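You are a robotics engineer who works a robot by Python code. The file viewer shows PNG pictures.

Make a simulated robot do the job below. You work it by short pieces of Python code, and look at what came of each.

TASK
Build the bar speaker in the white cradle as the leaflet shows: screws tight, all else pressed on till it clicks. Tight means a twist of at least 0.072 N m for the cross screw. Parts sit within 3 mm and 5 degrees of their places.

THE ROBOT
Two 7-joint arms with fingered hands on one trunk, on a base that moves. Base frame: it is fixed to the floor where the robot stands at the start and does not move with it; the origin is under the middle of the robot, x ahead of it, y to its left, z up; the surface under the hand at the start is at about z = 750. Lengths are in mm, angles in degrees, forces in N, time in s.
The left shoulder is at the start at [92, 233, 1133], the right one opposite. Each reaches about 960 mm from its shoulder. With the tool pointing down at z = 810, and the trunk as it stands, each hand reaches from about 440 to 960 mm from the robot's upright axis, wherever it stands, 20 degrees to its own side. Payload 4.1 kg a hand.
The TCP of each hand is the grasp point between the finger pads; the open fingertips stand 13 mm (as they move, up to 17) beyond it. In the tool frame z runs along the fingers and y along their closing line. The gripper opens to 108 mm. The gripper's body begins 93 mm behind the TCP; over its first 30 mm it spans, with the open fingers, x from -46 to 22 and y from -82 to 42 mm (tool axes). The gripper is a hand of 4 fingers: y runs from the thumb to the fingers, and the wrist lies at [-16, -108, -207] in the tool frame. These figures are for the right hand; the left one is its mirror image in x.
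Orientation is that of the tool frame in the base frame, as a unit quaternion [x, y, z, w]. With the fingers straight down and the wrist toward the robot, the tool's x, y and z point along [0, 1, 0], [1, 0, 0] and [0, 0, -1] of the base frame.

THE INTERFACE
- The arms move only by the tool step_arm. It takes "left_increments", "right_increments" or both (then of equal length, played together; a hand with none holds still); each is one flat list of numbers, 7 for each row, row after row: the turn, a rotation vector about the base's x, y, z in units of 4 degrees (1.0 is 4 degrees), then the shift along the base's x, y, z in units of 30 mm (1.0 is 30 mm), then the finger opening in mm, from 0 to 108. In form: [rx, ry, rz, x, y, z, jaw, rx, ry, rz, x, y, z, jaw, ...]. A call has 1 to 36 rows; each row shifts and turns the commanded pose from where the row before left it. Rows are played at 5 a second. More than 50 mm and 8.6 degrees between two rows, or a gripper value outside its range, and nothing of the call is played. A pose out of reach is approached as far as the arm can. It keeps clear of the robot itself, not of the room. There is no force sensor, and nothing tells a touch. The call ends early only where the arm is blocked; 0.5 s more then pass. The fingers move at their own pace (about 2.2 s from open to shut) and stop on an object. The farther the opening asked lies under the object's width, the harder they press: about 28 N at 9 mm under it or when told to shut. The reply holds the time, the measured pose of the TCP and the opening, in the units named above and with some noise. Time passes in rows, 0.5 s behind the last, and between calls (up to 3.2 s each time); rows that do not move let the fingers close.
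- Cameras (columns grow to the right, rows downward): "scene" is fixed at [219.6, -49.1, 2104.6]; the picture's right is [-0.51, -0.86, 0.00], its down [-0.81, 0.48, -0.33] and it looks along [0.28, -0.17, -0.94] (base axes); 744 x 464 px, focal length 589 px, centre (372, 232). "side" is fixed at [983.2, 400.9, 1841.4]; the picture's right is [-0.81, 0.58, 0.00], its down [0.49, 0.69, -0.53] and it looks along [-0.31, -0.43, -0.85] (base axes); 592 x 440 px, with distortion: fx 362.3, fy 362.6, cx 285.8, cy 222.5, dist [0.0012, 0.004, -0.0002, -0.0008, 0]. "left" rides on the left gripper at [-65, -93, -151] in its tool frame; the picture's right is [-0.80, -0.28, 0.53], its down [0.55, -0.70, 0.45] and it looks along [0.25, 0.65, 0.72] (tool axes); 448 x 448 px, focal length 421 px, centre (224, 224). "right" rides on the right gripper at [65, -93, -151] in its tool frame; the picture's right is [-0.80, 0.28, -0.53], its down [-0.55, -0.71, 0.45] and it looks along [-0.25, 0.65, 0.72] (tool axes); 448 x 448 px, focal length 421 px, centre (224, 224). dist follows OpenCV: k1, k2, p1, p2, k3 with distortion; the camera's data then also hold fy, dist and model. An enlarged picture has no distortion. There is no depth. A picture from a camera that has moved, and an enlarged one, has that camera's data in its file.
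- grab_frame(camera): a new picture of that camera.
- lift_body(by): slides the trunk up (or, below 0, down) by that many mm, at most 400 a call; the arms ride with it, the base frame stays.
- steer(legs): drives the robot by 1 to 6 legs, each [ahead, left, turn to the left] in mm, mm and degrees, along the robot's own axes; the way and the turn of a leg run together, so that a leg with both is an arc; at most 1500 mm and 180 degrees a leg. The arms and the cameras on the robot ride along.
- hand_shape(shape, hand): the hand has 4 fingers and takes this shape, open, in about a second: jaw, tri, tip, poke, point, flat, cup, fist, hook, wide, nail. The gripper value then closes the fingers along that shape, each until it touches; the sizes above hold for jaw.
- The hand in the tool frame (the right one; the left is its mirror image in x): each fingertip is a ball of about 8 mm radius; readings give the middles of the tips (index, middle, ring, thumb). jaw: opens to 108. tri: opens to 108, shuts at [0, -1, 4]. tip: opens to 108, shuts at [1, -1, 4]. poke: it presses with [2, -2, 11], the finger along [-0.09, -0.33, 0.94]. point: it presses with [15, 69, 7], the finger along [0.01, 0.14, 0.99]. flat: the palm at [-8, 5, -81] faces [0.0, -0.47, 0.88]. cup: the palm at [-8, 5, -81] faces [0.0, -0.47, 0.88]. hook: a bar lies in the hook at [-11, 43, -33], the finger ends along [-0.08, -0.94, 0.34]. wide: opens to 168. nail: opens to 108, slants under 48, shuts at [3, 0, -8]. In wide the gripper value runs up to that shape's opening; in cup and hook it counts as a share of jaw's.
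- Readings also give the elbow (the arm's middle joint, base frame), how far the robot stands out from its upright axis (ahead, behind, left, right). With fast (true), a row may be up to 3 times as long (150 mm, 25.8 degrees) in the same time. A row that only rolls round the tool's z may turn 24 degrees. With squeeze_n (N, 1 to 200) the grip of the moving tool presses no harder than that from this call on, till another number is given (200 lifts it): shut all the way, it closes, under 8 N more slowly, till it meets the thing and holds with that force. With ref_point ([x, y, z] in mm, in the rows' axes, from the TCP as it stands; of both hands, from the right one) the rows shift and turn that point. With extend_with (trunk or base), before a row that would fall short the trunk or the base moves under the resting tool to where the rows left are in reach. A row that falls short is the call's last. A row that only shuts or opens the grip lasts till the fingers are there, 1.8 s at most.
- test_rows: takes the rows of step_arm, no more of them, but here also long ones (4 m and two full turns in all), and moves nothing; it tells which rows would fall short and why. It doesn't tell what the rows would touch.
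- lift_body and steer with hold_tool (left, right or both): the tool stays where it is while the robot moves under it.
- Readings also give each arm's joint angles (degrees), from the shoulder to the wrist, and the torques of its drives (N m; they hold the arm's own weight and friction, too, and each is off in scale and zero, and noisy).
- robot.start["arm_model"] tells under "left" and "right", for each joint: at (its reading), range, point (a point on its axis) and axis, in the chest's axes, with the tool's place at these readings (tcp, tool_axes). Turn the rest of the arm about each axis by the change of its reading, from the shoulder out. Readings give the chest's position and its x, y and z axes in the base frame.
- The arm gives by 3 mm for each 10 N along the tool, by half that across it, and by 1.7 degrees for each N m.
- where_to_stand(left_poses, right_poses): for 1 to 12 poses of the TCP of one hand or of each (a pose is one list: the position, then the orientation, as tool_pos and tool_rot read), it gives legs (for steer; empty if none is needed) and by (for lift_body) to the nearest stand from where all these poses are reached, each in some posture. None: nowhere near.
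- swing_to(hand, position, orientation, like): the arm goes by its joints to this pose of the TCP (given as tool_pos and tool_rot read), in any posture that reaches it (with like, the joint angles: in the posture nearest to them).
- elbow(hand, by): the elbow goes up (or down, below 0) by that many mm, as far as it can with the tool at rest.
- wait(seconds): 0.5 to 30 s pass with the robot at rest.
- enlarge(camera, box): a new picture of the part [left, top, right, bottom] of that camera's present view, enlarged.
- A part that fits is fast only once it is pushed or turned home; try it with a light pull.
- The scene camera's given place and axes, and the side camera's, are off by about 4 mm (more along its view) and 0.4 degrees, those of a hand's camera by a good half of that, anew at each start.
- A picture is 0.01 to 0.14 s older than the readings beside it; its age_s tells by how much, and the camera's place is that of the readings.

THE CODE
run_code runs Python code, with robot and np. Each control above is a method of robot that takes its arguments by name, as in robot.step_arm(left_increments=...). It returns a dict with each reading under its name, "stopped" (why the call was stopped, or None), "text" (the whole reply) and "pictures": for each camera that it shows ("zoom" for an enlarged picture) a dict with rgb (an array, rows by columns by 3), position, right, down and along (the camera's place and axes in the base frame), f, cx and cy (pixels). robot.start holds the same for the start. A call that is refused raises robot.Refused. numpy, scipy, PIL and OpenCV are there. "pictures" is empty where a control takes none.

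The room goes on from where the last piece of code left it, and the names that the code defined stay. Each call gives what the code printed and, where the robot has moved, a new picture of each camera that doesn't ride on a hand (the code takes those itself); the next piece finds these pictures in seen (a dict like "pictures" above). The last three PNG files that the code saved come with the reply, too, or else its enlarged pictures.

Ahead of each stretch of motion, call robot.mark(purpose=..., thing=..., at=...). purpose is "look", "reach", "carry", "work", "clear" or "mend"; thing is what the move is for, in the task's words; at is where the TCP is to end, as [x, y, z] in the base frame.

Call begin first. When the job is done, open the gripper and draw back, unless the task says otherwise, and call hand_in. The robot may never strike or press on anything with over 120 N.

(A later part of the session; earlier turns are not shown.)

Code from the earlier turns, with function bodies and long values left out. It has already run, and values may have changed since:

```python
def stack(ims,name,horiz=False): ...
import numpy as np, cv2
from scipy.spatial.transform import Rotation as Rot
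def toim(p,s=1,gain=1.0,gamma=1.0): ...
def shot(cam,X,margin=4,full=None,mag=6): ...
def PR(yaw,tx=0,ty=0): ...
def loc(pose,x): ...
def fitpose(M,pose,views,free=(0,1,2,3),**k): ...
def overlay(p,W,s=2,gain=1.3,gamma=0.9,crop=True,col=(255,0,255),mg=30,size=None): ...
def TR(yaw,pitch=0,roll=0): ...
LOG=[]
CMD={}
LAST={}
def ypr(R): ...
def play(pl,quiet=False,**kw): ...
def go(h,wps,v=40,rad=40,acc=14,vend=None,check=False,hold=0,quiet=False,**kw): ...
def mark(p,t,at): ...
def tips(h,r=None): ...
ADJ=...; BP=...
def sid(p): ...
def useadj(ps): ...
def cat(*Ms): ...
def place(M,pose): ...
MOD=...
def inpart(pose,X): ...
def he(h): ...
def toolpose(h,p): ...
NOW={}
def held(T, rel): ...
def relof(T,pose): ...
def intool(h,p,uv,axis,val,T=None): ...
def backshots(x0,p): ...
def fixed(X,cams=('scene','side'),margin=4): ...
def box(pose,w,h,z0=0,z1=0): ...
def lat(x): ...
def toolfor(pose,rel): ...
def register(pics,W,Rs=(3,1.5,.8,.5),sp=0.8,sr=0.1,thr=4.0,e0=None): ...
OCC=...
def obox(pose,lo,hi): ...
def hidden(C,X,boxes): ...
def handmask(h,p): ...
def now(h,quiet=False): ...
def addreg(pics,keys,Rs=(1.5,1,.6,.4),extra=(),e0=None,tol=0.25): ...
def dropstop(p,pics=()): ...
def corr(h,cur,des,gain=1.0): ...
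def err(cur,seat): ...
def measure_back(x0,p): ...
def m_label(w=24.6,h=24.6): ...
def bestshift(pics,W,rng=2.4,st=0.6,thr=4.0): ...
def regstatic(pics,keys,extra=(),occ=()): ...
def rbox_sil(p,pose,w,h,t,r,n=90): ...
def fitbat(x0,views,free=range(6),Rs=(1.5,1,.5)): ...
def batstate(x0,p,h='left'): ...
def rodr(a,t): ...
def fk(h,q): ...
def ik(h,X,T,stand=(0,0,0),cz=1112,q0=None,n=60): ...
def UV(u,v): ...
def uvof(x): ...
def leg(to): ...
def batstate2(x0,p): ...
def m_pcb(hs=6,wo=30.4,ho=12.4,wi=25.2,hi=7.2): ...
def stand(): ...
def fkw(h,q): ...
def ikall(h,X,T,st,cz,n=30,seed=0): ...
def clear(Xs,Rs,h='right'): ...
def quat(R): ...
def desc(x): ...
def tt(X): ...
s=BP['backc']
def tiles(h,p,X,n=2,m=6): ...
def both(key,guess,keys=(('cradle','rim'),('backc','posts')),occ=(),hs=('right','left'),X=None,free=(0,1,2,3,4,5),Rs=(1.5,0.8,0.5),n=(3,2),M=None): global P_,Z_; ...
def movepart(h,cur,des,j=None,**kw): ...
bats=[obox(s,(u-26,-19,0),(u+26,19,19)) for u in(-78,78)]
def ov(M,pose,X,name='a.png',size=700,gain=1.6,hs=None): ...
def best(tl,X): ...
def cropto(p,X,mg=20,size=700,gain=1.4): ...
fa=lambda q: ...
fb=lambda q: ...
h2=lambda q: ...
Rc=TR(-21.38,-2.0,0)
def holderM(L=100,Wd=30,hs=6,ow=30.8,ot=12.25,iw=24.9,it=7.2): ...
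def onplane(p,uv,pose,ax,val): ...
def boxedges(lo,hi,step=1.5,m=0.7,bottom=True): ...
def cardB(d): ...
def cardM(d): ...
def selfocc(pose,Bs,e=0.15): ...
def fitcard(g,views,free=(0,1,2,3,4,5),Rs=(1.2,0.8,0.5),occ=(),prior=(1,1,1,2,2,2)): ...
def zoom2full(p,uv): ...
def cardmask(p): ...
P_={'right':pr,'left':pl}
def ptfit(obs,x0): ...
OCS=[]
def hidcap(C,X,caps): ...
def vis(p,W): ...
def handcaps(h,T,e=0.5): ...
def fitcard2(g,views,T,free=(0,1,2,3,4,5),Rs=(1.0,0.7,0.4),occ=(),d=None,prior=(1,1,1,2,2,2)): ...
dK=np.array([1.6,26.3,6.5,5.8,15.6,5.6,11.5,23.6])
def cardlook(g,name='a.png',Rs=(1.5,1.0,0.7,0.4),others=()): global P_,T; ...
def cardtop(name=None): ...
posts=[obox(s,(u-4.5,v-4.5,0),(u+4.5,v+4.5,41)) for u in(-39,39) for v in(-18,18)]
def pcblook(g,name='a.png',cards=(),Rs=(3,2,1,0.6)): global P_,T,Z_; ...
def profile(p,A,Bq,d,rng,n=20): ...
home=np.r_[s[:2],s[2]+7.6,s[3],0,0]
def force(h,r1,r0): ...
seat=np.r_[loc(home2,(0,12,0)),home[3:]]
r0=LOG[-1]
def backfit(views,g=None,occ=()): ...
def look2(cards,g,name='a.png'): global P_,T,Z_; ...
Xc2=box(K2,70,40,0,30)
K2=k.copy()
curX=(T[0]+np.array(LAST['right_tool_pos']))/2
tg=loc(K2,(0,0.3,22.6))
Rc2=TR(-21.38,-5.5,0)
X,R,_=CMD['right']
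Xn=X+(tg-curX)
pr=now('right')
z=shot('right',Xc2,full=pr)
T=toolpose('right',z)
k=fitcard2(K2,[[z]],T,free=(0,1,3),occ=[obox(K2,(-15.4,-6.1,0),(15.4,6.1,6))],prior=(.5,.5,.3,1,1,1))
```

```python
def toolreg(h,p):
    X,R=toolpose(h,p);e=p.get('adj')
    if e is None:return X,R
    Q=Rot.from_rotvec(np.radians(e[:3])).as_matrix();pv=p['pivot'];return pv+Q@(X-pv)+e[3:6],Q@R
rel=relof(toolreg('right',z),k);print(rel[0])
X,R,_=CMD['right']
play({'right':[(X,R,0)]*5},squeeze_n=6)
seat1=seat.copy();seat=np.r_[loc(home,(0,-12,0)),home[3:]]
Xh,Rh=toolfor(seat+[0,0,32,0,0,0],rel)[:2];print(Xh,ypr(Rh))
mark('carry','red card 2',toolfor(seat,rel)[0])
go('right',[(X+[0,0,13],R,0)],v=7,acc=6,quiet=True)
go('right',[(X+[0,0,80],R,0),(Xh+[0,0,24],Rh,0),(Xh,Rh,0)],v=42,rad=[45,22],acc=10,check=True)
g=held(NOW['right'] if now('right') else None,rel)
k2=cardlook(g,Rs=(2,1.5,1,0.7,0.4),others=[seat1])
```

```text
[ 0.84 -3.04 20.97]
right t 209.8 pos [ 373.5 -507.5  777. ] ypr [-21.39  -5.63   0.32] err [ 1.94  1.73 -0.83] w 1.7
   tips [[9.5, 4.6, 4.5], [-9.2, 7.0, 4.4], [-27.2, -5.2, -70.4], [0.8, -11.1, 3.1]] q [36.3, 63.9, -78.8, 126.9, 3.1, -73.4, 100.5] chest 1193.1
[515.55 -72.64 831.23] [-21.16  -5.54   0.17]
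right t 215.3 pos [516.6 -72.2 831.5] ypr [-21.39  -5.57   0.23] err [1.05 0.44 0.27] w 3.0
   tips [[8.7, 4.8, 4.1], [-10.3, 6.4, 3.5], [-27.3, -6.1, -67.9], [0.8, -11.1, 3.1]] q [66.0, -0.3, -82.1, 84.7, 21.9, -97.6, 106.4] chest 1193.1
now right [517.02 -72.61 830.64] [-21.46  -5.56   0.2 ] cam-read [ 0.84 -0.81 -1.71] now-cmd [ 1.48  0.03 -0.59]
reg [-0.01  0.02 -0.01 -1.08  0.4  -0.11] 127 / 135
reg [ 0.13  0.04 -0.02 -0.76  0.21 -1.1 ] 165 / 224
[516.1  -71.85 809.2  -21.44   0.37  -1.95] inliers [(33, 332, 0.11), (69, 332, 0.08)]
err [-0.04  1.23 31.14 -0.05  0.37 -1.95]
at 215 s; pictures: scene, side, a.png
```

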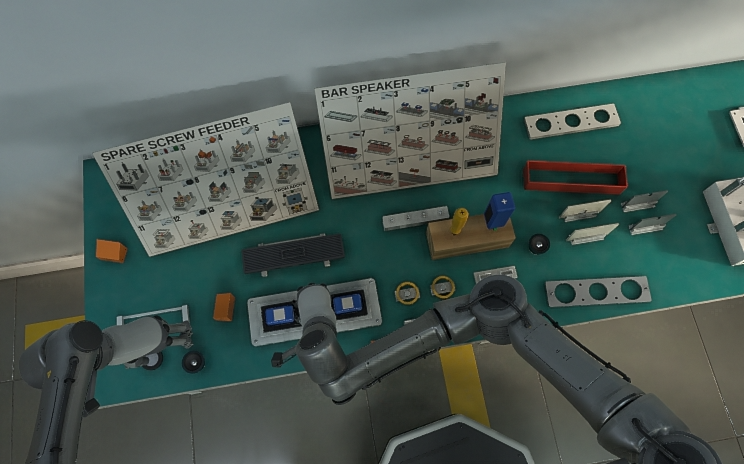

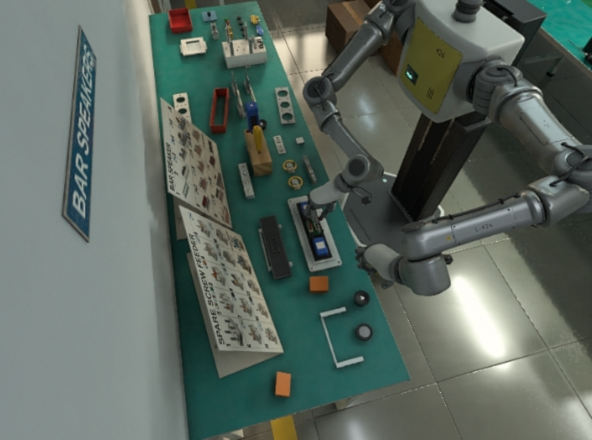

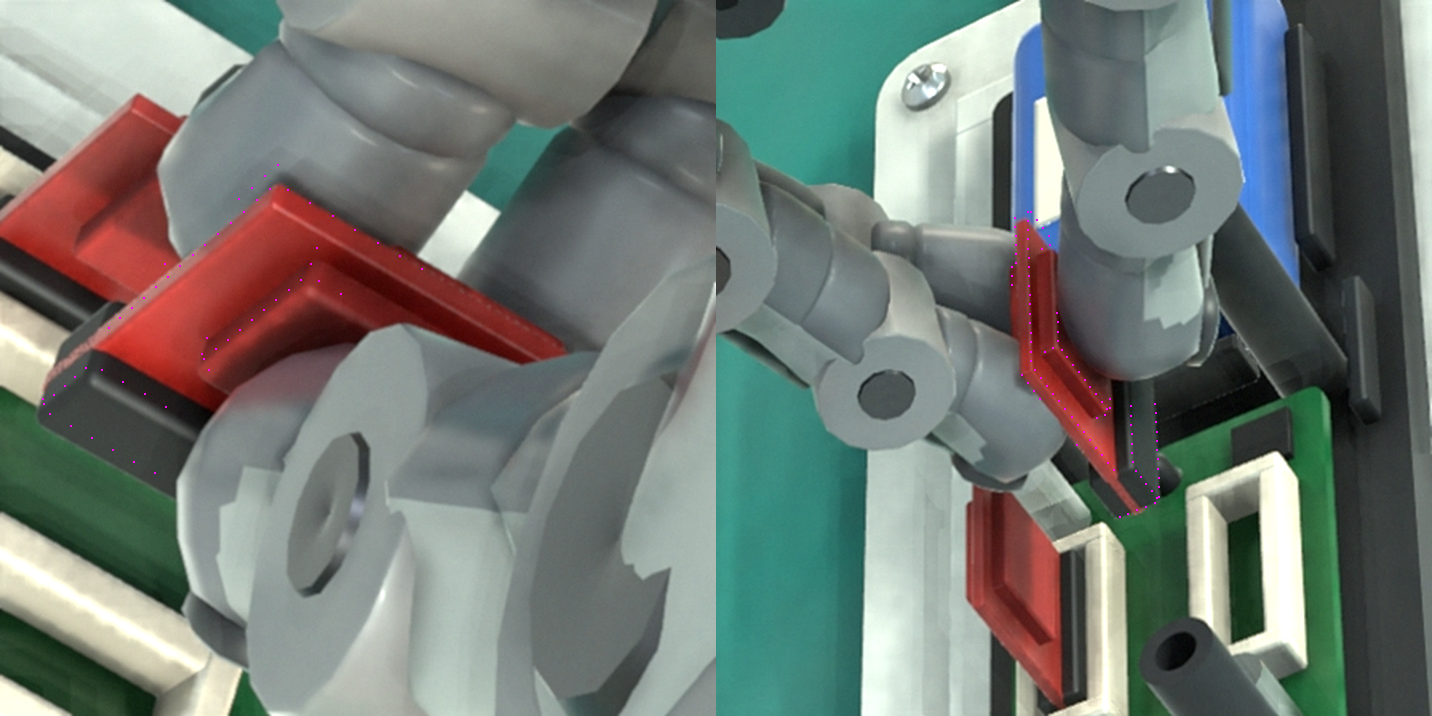

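```python
def cardlook(g,name='a.png',Rs=(1.5,1.0,0.7,0.4),others=(),prior=(1,1,1,1.5,1.5,1.5)):
    global P_,T
    pr=now('right',True);pl=now('left',True);P_={'right':pr,'left':pl};T=toolpose('right',pr)
    zr=tiles('right',pr,box(s,130,70,0,42),2);zl=tiles('left',pl,box(s,200,70,0,42),2)
    oc=[obox(a,(-12,-3,0),(12,3,26.5)) for a in [g,*others]];OCS[:]=handcaps('right',T,2)
    oc+=posts;W=cat(place(MOD['posts'],s),place(MOD['pcb'],home))
    for pics in(zr+[pr],zl+[pl]):
        OCC[:]=bats+oc;e=register(pics,W,e0=bestshift(pics,W),Rs=(1.5,1,0.6,0.4),sp=1.2);ADJ[sid(pics[0])]=e;useadj(pics)
    qr=shot('right',box(g,24,8,0,27),full=pr);ql=shot('left',box(g,24,8,0,27),full=pl);useadj([qr,ql]);T=toolreg('right',qr)
    pc=home;socks=[obox(pc,(-15.4,v-6.1,0),(15.4,v+6.1,5.8)) for v in(-12,12)]
    k=fitcard2(g,[[qr],[ql]],T,Rs=Rs,occ=oc[1:]+socks,prior=prior);print('err',err(k,seat))
    W=place(MOD['card'],k);ims=[]
    for q in(qr,ql):
        OCC[:]=selfocc(k,cardB(dK))+oc[1:]+socks;W1=W[vis(q,W)];OCC[:]=oc;W2=place(MOD['pcb'],home);W2=W2[vis(q,W2)];OCC[:]=[]
        ims.append(overlay(q,cat(W1,W2),s=1.6,crop=False,gain=1.8))
    stack(ims,name,True);OCC[:]=[];OCS[:]=[]
    return k
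k2=cardlook(k2,others=[seat1])
cur=k2.copy();cur[3:6]=seat[3:6]+0.6*(cur[3:6]-seat[3:6])
des=seat+[0,0,9,0,0,0]
go('right',[movepart('right',cur,des+[0,0,12,0,0,0]),movepart('right',cur,des)],v=9,rad=4,acc=6)
k3=cardlook(des,others=[seat1],Rs=(2,1.5,1,0.7,0.4))
```

```text
reg [-0.    0.01  0.03 -1.31  0.62  0.36] 103 / 112
reg [ 0.07  0.   -0.05 -1.75  1.34 -0.76] 134 / 143
[515.22 -71.41 809.47 -21.38   0.92  -2.75] inliers [(81, 332, 0.1), (103, 332, 0.08)]
err [-0.12  0.26 31.4   0.01  0.92 -2.75]
right t 216.6 pos [515.5 -74.6 807.9] ypr [-21.46  -5.2    1.73] err [ 0.27 -1.29 -0.89] w 0.9
   tips [[8.7, 4.8, 4.1], [-9.6, 7.6, 4.2], [-27.3, -6.1, -67.9], [0.8, -11.1, 3.1]] q [63.7, 0.0, -83.3, 83.7, 19.8, -94.7, 107.5] chest 1193.1
reg [-0.02  0.02  0.02 -1.92  1.48  0.57] 82 / 93
reg [ 0.08 -0.   -0.04 -1.83  1.36 -0.69] 100 / 103
[515.24 -72.16 786.14 -20.53   2.05  -0.55] inliers [(46, 332, 0.08), (68, 332, 0.07)]
err [ 0.57  0.54  8.07  0.86  2.05 -0.55]
at 217 s; pictures: scene, side, a.png
```

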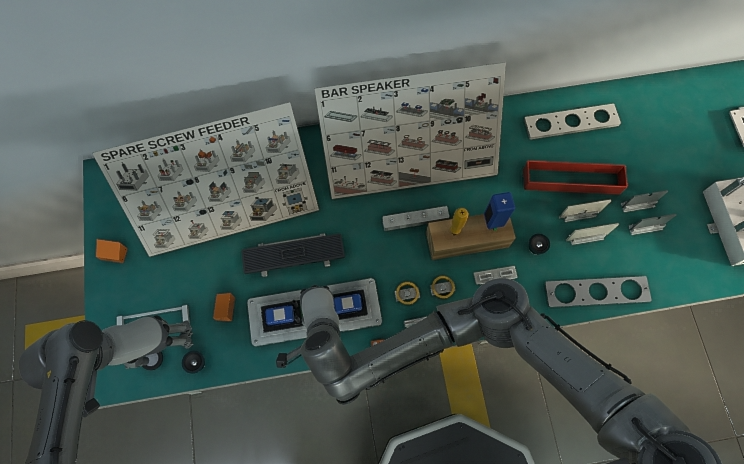

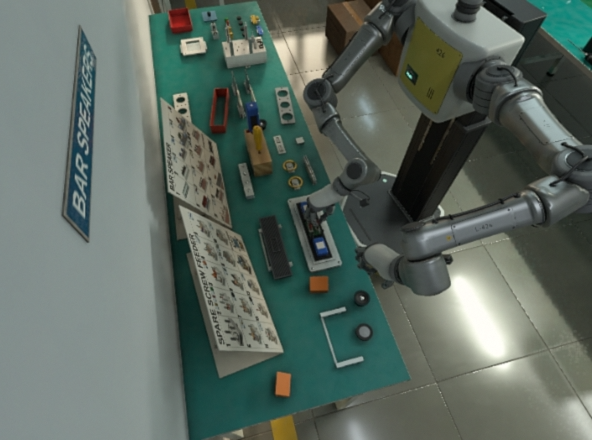

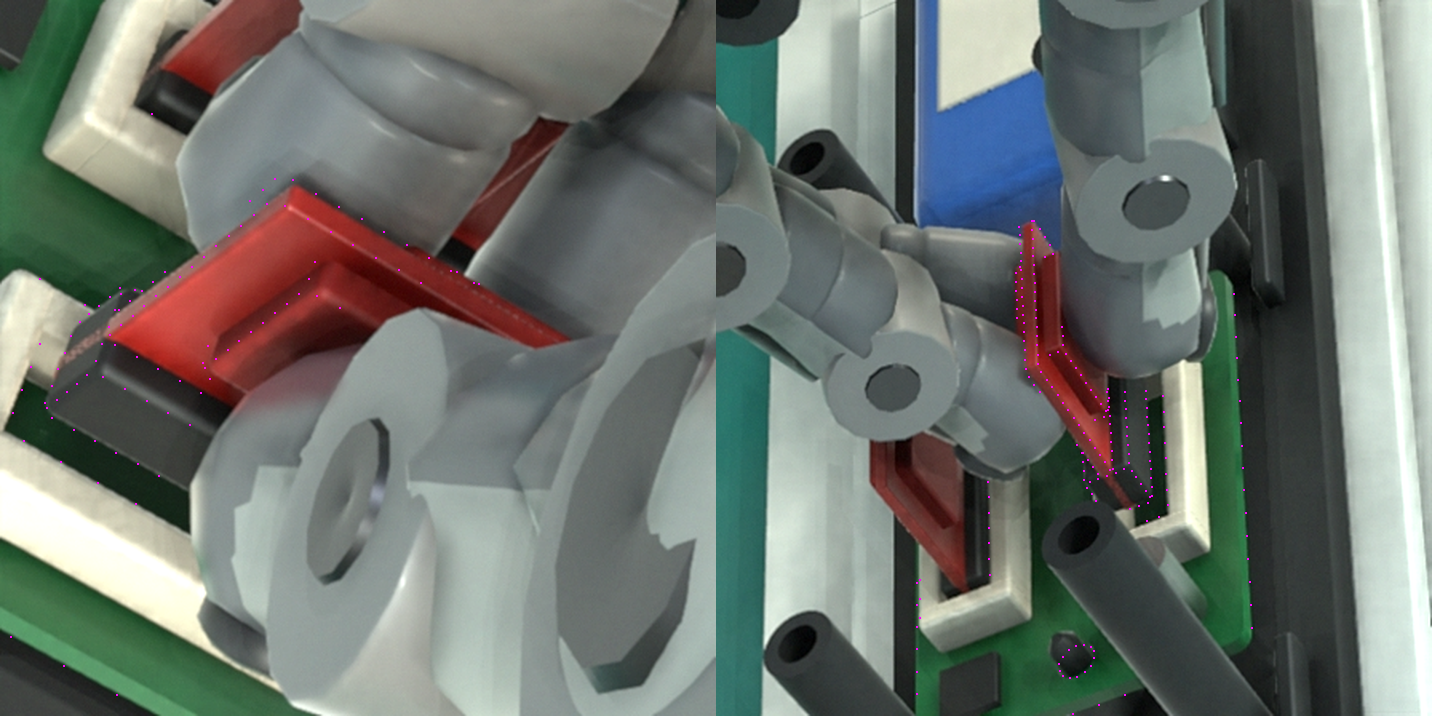

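```python
cur=k3.copy();cur[3:6]=seat[3:6]+0.6*(cur[3:6]-seat[3:6])
a_=movepart('right',cur,seat+[0,0,7.6,0,0,0]);b_=movepart('right',cur,seat+[0,0,1.5,0,0,0])
mark('work','red card 2',b_[0]);r0=LOG[-1]
play({'right':[a_,a_]+[(a_[0]+(b_[0]-a_[0])*t,b_[1],0) for t in(0.25,0.5,0.75,1)]});print(force('right',LAST,r0))
k4=cardlook(seat+[0,0,2.2,0,0,0],others=[seat1],Rs=(2,1.5,1,0.7,0.4))
```

```text
right t 218.3 pos [516.6 -73.7 805.4] ypr [-22.02  -4.18   1.89] err [ 1.27 -0.82  3.21] w 1.6
   tips [[10.0, 5.0, 3.8], [-9.1, 5.5, 3.5], [-27.1, -5.5, -69.6], [0.8, -11.1, 3.1]] q [63.3, -0.2, -82.6, 82.9, 20.5, -94.2, 107.2] chest 1194.9
[-0.5   2.01 -7.63]
reg [-0.09  0.03  0.05 -0.72 -0.26 -0.86] 78 / 85
reg [ 0.09 -0.01 -0.05 -1.8   1.33 -0.69] 94 / 100
[513.39 -71.66 780.46 -41.74  -2.17   0.28] inliers [(7, 332, 0.21), (25, 332, 0.14)]
err [  0.77  -1.36   2.4  -20.35  -2.17   0.28]
at 218 s; pictures: scene, side, a.png
```

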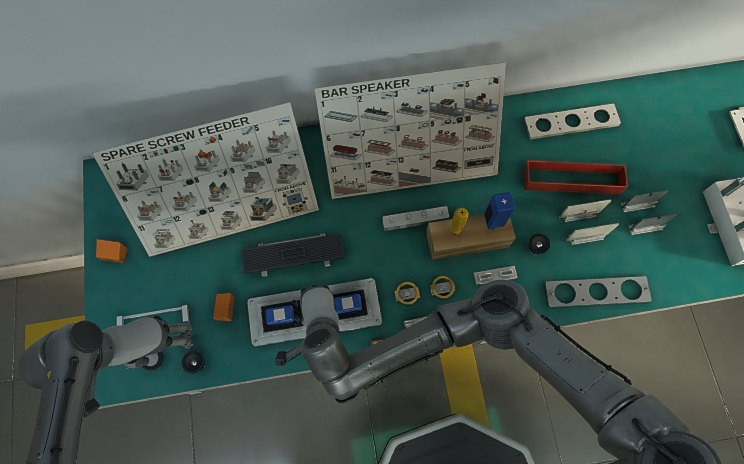

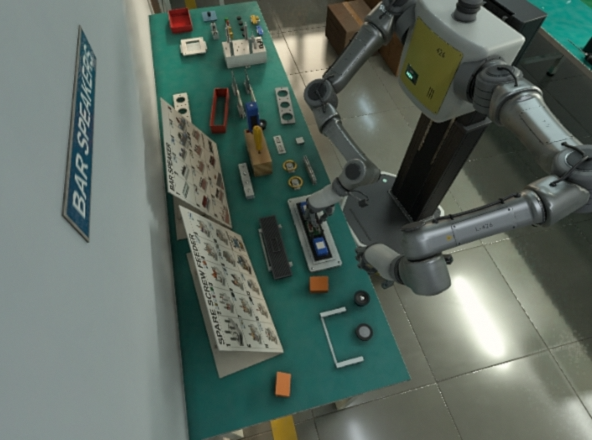

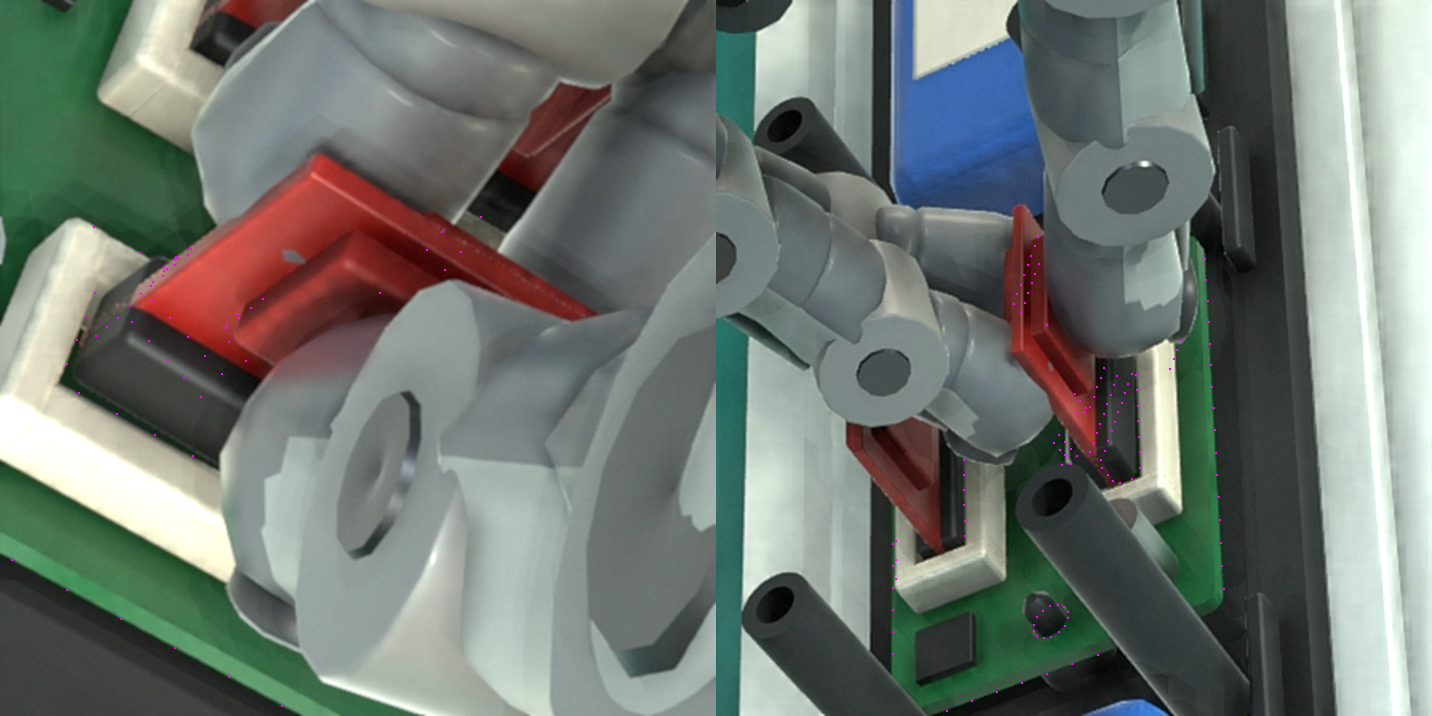

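```python
k4=cardlook(seat+[0,0,5.5,0,0,0],others=[seat1],Rs=(1.5,1,0.7,0.4),prior=(.7,.7,1,.7,1,1))
print([inpart(home,t) for t in (np.array(LAST['right_fingertips'])@T[1].T+T[0])[[0,1,3]]])
qs=shot('side',box(home,60,50,0,40));ql=shot('left',box(home,30,30,10,40),full=P_['left']);stack([toim(ql,1.6,1.8),cropto(qs,box(home,60,60,0,50),size=716,gain=2)[0]],'b.png',True)
```

```text
reg [-0.09  0.03  0.05 -0.71 -0.25 -0.87] 78 / 84
reg [ 0.09 -0.01 -0.05 -1.8   1.31 -0.73] 95 / 99
[515.39 -72.81 783.03 -22.99   3.15  -2.25] inliers [(19, 332, 0.08), (37, 332, 0.07)]
err [ 1.12  0.92  4.96 -1.61  3.15 -2.25]
[array([-8.34, -6.05, 24.08]), array([10.77, -5.75, 23.8 ]), array([  0.7 , -22.25,  23.34])]
at 218 s; pictures: a.png, b.png
```

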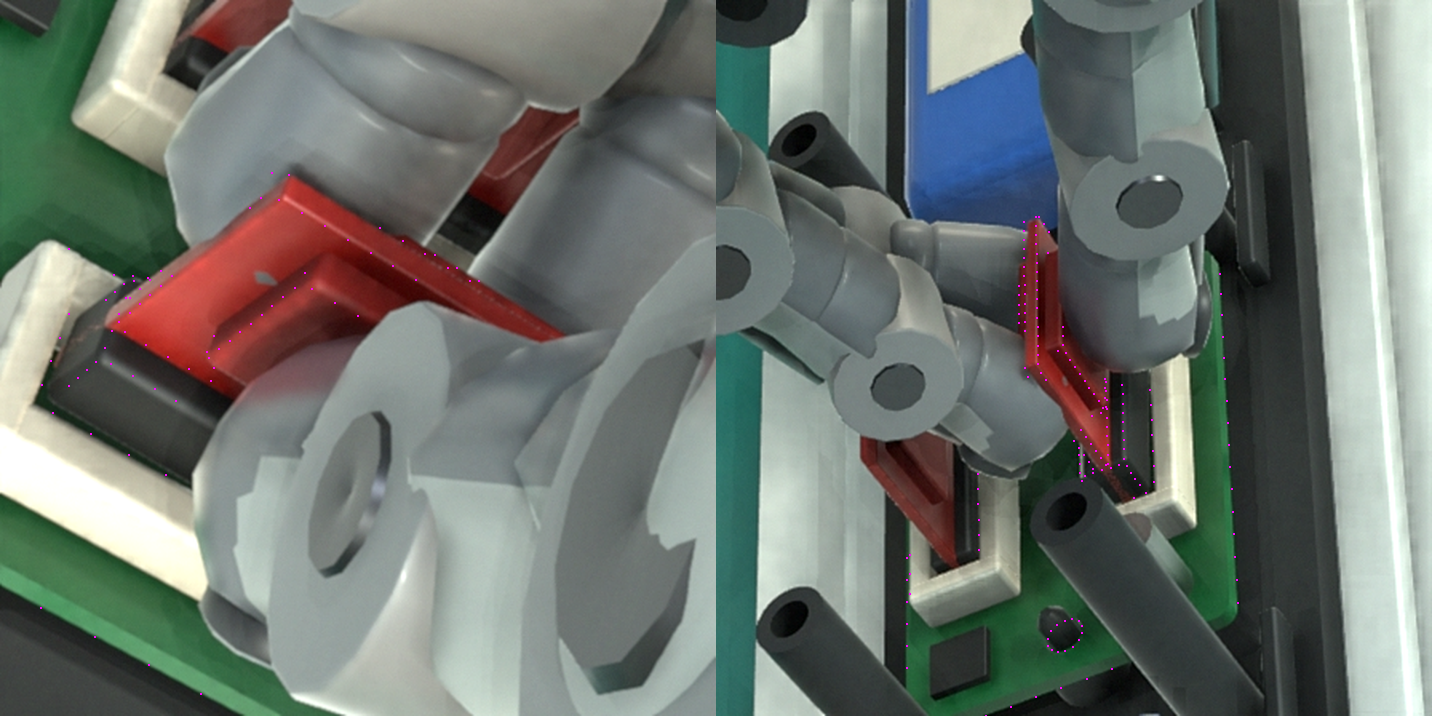

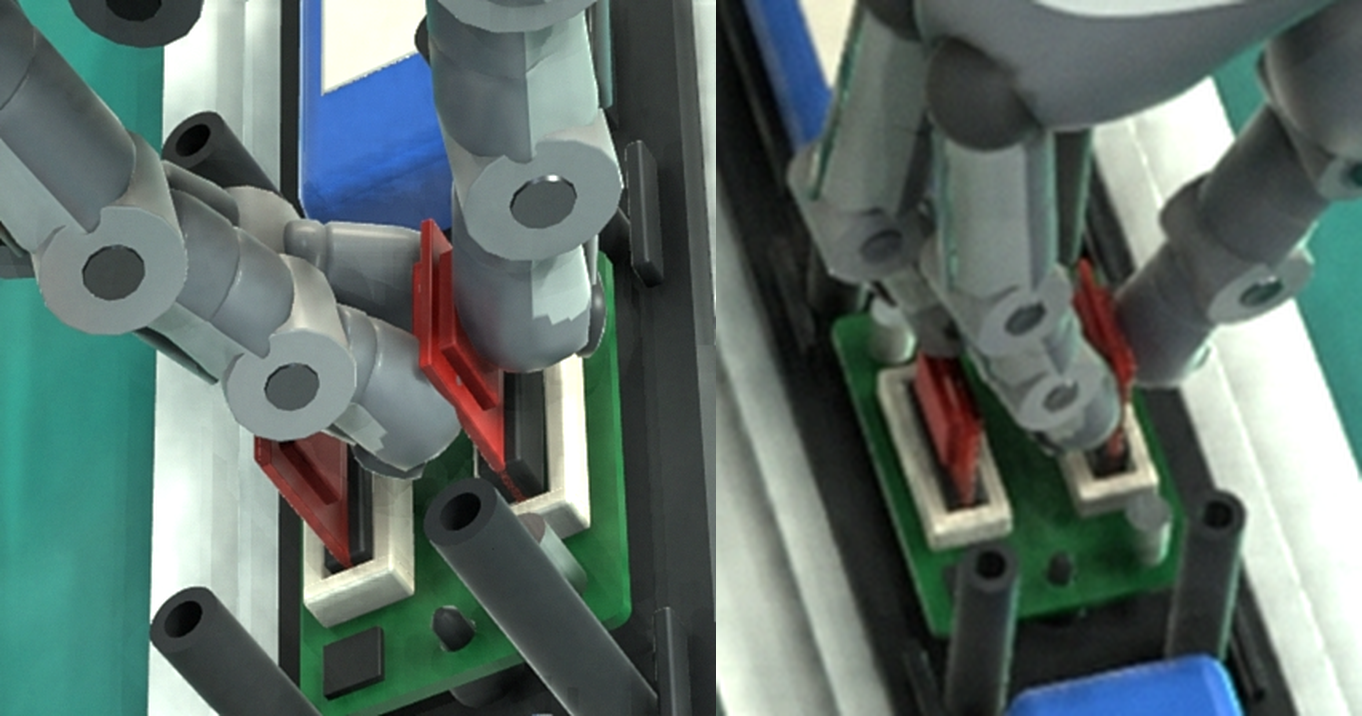

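```python
X,R,_=CMD['right'];mark('mend','red card 2',X+[0,0,4])
Q=PR(seat[3])@Rot.from_rotvec(np.radians([-1.8,1.0,0.8])).as_matrix()@PR(seat[3]).T
pv=k4[:3]+(X-NOW['right'][0])
Xn=pv+Q@(X-pv)+PR(seat[3])@[-0.9,-0.6,4.6]
play({'right':[(X+[0,0,3.5],R,0),(Xn,Q@R,0),(Xn,Q@R,0)]});print(force('right',LAST,r0))
k5=cardlook(seat+[0,0,6.3,0,0,0],others=[seat1],Rs=(1.5,1,0.7,0.4),prior=(.7,.7,1,.7,1,1))
```

```text
right t 220.2 pos [517.4 -74.  806.6] ypr [-21.35  -2.33   3.41] err [ 1.77 -1.56 -0.15] w 0.6
   tips [[9.4, 5.4, 5.4], [-8.6, 7.4, 4.6], [-27.1, -5.8, -68.8], [0.8, -11.1, 3.1]] q [62.9, 0.7, -81.4, 83.9, 21.3, -92.8, 106.4] chest 1194.8
[-0.82  1.31 -2.51]
reg [-0.05  0.04  0.05 -0.96  0.07 -0.73] 78 / 87
reg [ 0.11 -0.   -0.05 -1.99  1.05 -0.87] 102 / 109
[514.21 -70.57 783.98 -21.16  -1.89   0.33] inliers [(56, 332, 0.11), (70, 332, 0.08)]
err [-0.54 -0.99  5.91  0.22 -1.89  0.33]
at 220 s; pictures: scene, side, a.png
```

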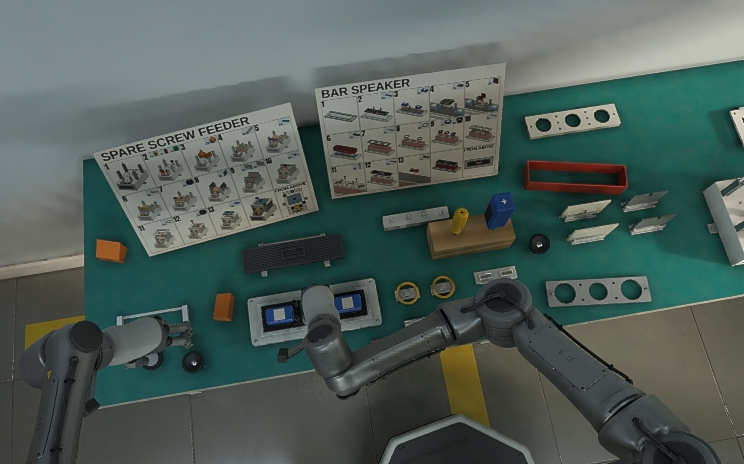

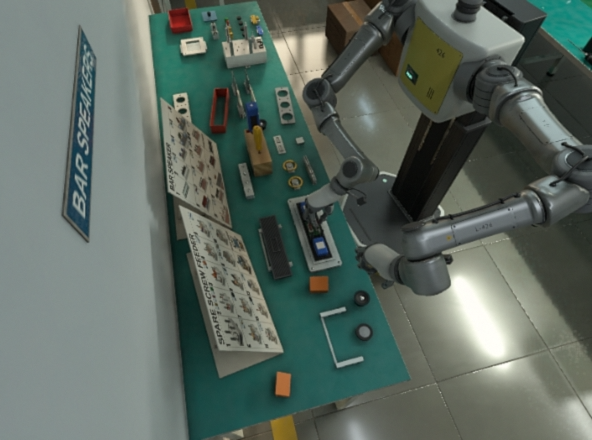

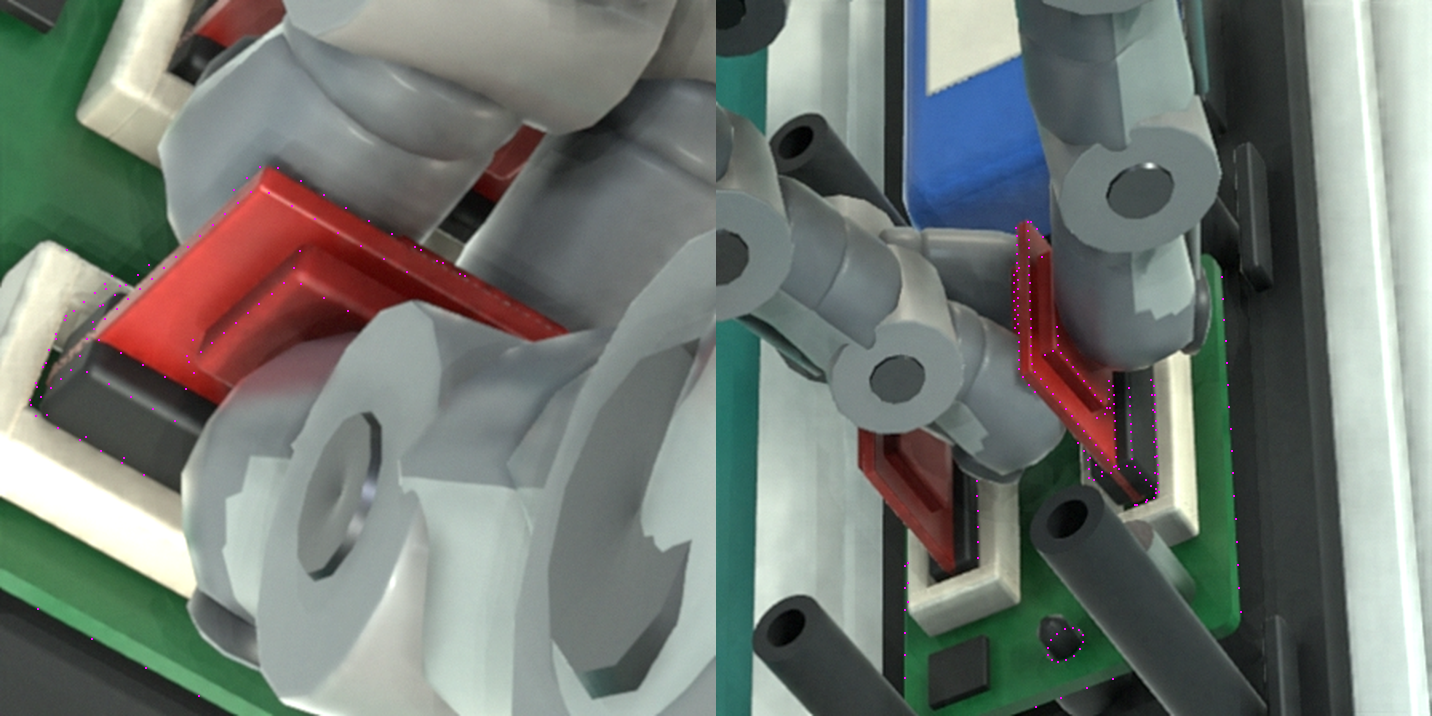

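```python
X,R,_=CMD['right'];r0=LOG[-1]
a_=X+PR(seat[3])@[0.15,0.45,-0.3];mark('work','red card 2',a_-[0,0,6])
play({'right':[(a_,R,0)]+[(a_+[0,0,-d],R,0) for d in(1,2,3,4)]});print(force('right',LAST,r0))
k6=cardlook(seat+[0,0,2.3,0,-1,0],others=[seat1],Rs=(1.5,1,0.7,0.4),prior=(.5,.5,1.5,.5,1,1))
```

```text
right t 221.7 pos [518.5 -75.3 804.1] ypr [-21.35  -2.26   3.31] err [ 2.51 -2.56  1.65] w 3.0
   tips [[9.2, 5.7, 4.3], [-8.6, 7.4, 4.6], [-27.5, -3.5, -71.2], [0.5, -10.3, 3.4]] q [62.7, 0.7, -81.5, 83.5, 21.2, -92.5, 106.4] chest 1194.9
[ 0.42 -2.65 -3.98]
reg [-0.11 -0.03  0.   -0.76 -0.23  0.03] 43 / 51
reg [ 0.1  -0.03 -0.06 -1.65  0.71 -1.17] 61 / 69
[515.63 -72.06 780.48 -21.59  -1.31  -0.08] inliers [(27, 332, 0.05), (44, 332, 0.11)]
err [ 0.34  0.88  2.42 -0.2  -1.31 -0.08]
at 222 s; pictures: scene, side, a.png
```

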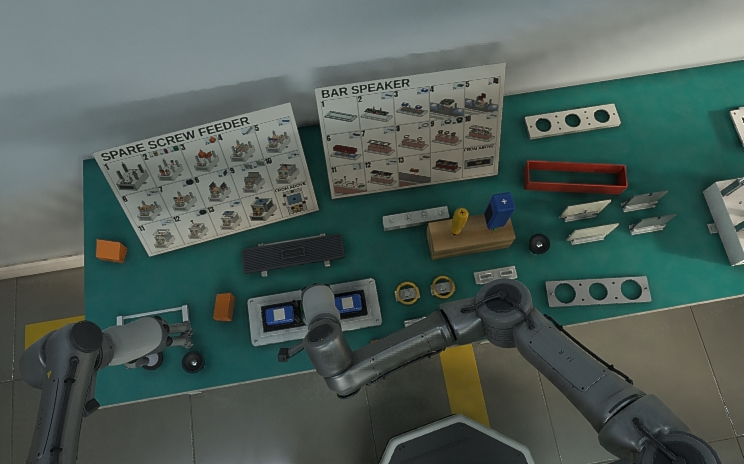

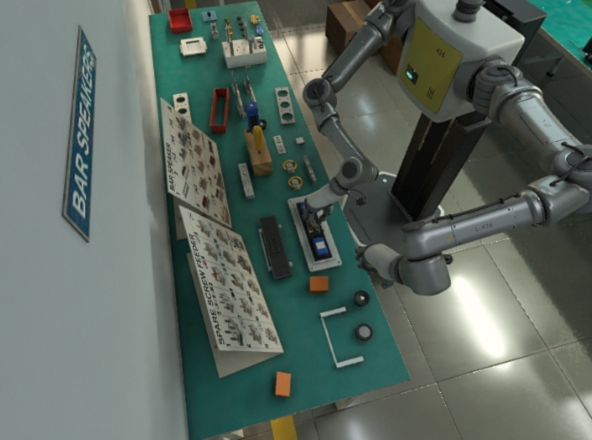

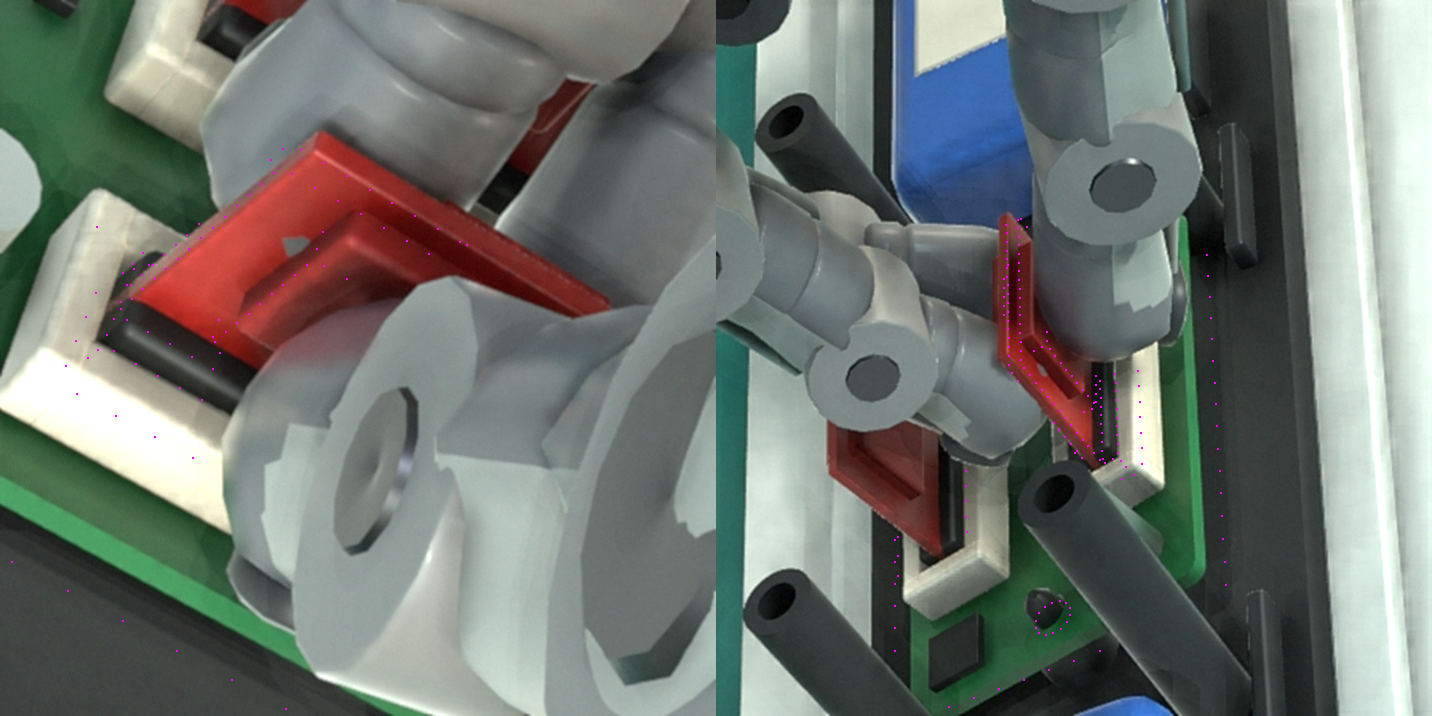

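```python
def look3(cards,g,name='a.png',Rs=(3,2,1.5,1,0.6),sb=None):
    global P_,T,Z_
    sb=s if sb is None else sb
    pr=now('right',True);pl=now('left',True);P_={'right':pr,'left':pl};T=toolpose('right',pr)
    zr=tiles('right',pr,box(s,260,90,-10,42),3);zl=tiles('left',pl,box(s,260,90,-10,60),2);Z_={'right':zr,'left':zl}
    oc=[obox(a,(-12,-3,0),(12,3,26.5)) for a in cards];OCS[:]=handcaps('right',T,2)
    W=place(MOD['posts'],sb)
    for pics in(zr+[pr],zl+[pl]):
        OCC[:]=bats+oc+posts+[obox(g,(-31,-23,-3),(31,23,8))];e=register(pics,W,e0=bestshift(pics,W),Rs=(1.5,1,0.6,0.4),sp=1.2);ADJ[sid(pics[0])]=e;useadj(pics)
    X=box(g,64,48,-2,26);qr=shot('right',X,full=pr);ql=shot('left',X,full=pl);useadj([qr,ql]);OCC[:]=oc+bats+posts;Z_['q']=(qr,ql);T=toolreg('right',qr)
    x=fitpose(MOD['pcb'],g,[[qr],[ql]],free=range(6),Rs=Rs);print('pcb',err(x,home))
    stack([overlay(q,cat(place(MOD['pcb'],x),place(MOD['posts'],sb)),s=1.6,crop=False,gain=1.8) for q in(qr,ql)],name,True);OCC[:]=[];OCS[:]=[]
    return x
xq=look3([seat,seat1],home+[0,0,1,0,-9,0])
print([inpart(xq,t) for t in (np.array(LAST['right_fingertips'])@T[1].T+T[0])[[0,1,3]]])
qs=shot('side',box(home,60,50,0,40));cropto(qs,box(home,60,60,0,50),size=900,gain=2)[0].save('b.png')
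```

```text
reg [-0.04 -0.02 -0.   -0.79 -0.21  0.03] 37 / 40
reg [ 0.11 -0.04 -0.11 -1.49  0.75 -1.07] 55 / 55
[526.16 -75.74 778.79 -21.17 -11.21   0.76] inliers [(34, 256, 0.08), (38, 256, 0.08)]
pcb [ -0.08   0.02   0.72   0.22 -11.21   0.76]
[array([-7.45, -7.96, 20.13]), array([10.32, -6.09, 19.47]), array([  1.24, -23.66,  16.89])]
at 222 s; pictures: a.png, b.png
```

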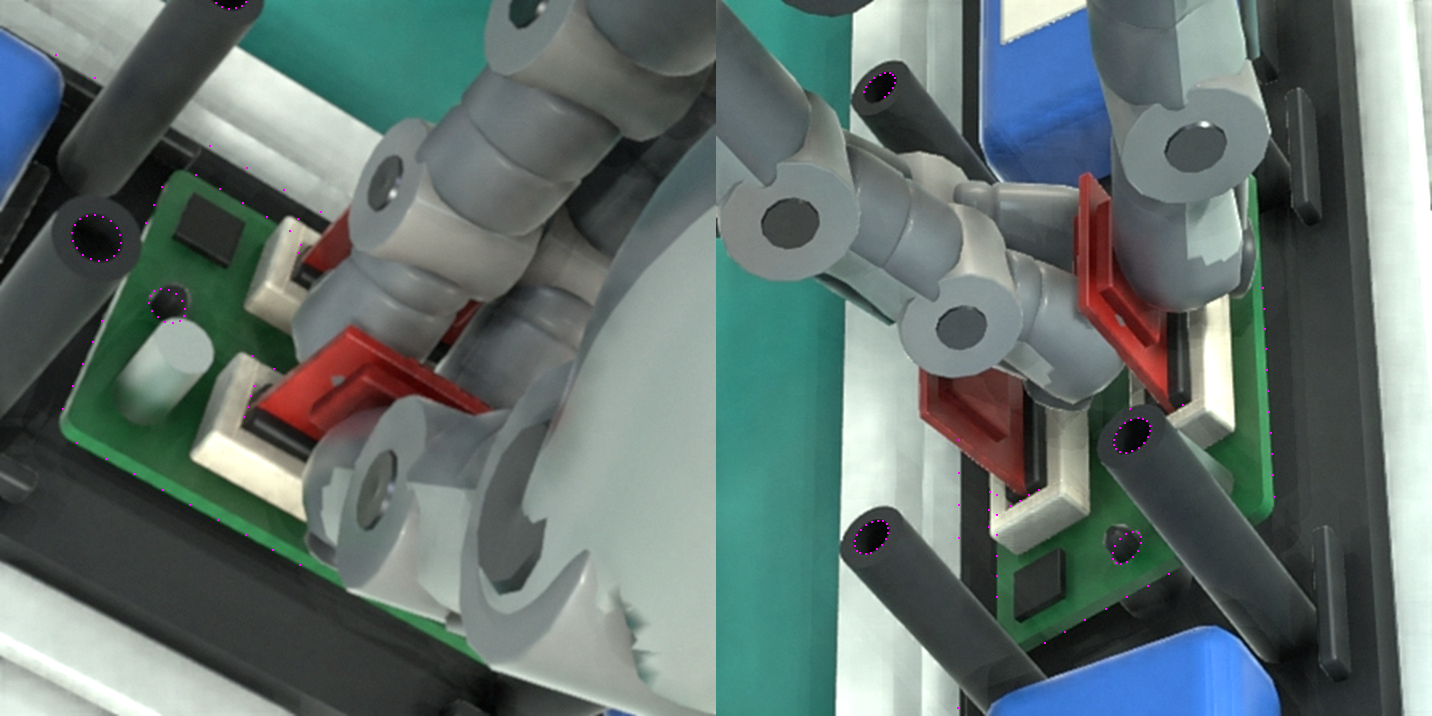

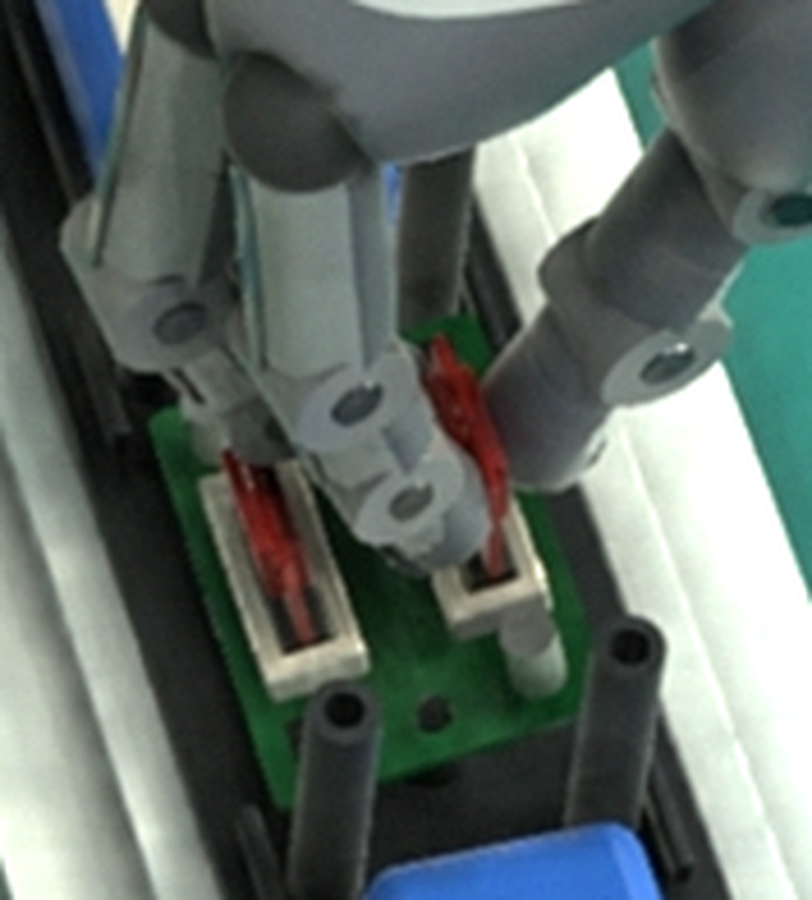

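```python
X,R,_=CMD['right'];r0=LOG[-1]
mark('mend','green PCB',X+[0,0,-3])
a_=X+PR(seat[3])@[0,-0.8,-3.0]
play({'right':[(X+(a_-X)*t,R,0) for t in(0.5,1,1)]});print(force('right',LAST,r0))
xq=look3([seat,seat1],home+[0,0,0.3,0,-2,0])
```

```text
right t 222.8 pos [515.9 -74.3 802.3] ypr [-21.45  -2.51   3.28] err [ 0.65 -1.85  2.85] w 3.0
   tips [[9.2, 5.7, 4.3], [-8.6, 7.4, 4.6], [-27.5, -3.5, -71.2], [0.5, -10.3, 3.4]] q [63.1, 0.8, -82.3, 83.7, 21.5, -92.4, 107.2] chest 1194.9
[-0.19  1.63 -4.91]
reg [ 0.02 -0.07 -0.01 -1.44 -0.2  -0.07] 38 / 41
reg [ 0.09 -0.03 -0.1  -1.52  0.94 -1.04] 55 / 55
[526.07 -75.96 778.82 -21.32  -9.88   0.09] inliers [(31, 256, 0.05), (34, 256, 0.06)]
pcb [ 0.16  0.01  0.75  0.07 -9.88  0.09]
at 223 s; pictures: scene, side, a.png
```

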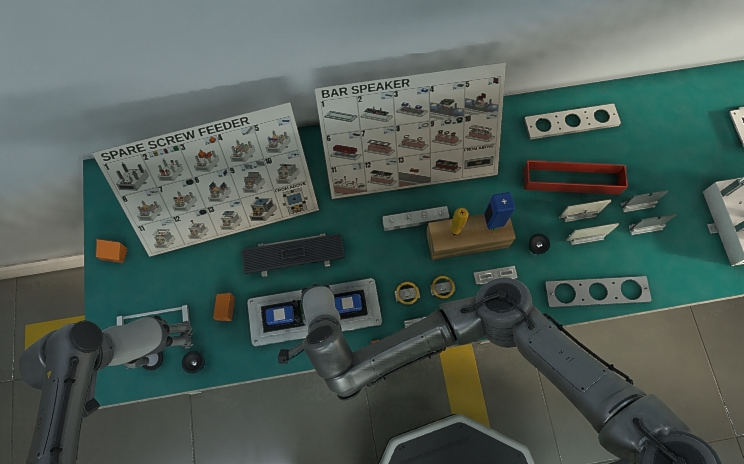

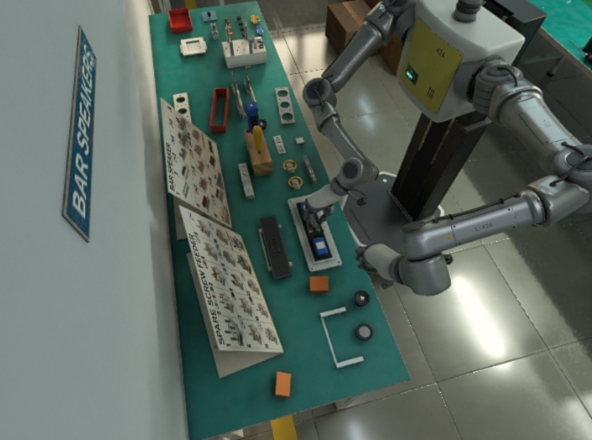

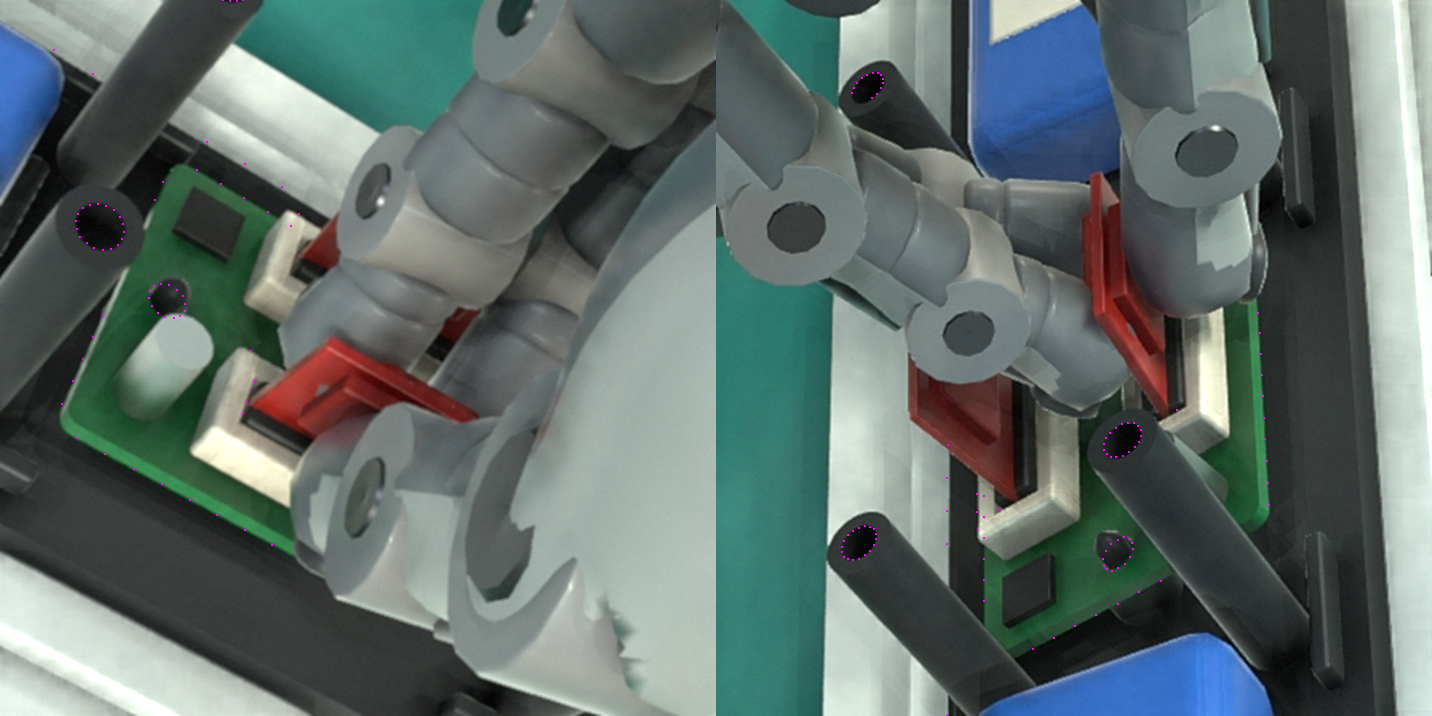

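```python
X,R,_=CMD['right'];r0=LOG[-1];V=PR(seat[3])[:,1]
mark('mend','red card 2',X+[0,0,45])
a_=X+[0,0,2.5]
play({'right':[(a_,R,0),(a_-1.5*V,R,12),(a_-3.5*V,R,12),(a_-4*V+[0,0,2],R,12)]},quiet=True)
go('right',[(a_-4*V+[0,0,22],R,14),(np.r_[home[:2],850],TR(s[3],-2,0),16)],v=14,rad=10,acc=7)
xq=look3([seat,seat1],home+[0,0,0.3,0,-2,0])
```

```text
right t 225.9 pos [527.1 -77.5 849. ] ypr [-21.6   -2.26  -0.15] err [ 0.99 -1.69 -1.  ] w 16.5
   tips [[9.2, 14.7, 4.5], [-9.6, 14.5, 4.6], [-27.1, -8.5, -59.8], [0.0, -16.2, 3.0]] q [68.2, 0.5, -78.6, 84.5, 26.8, -97.9, 103.8] chest 1192.0
reg [ 0.02 -0.2  -0.04 -1.14  0.08 -0.16] 46 / 47
reg [ 0.08  0.02 -0.06 -1.7   0.87 -1.19] 75 / 77
[526.23 -75.08 779.57 -20.53   0.23   0.2 ] inliers [(80, 256, 0.14), (69, 256, 0.12)]
pcb [-0.72 -0.16  1.5   0.86  0.23  0.2 ]
at 226 s; pictures: scene, side, a.png
```

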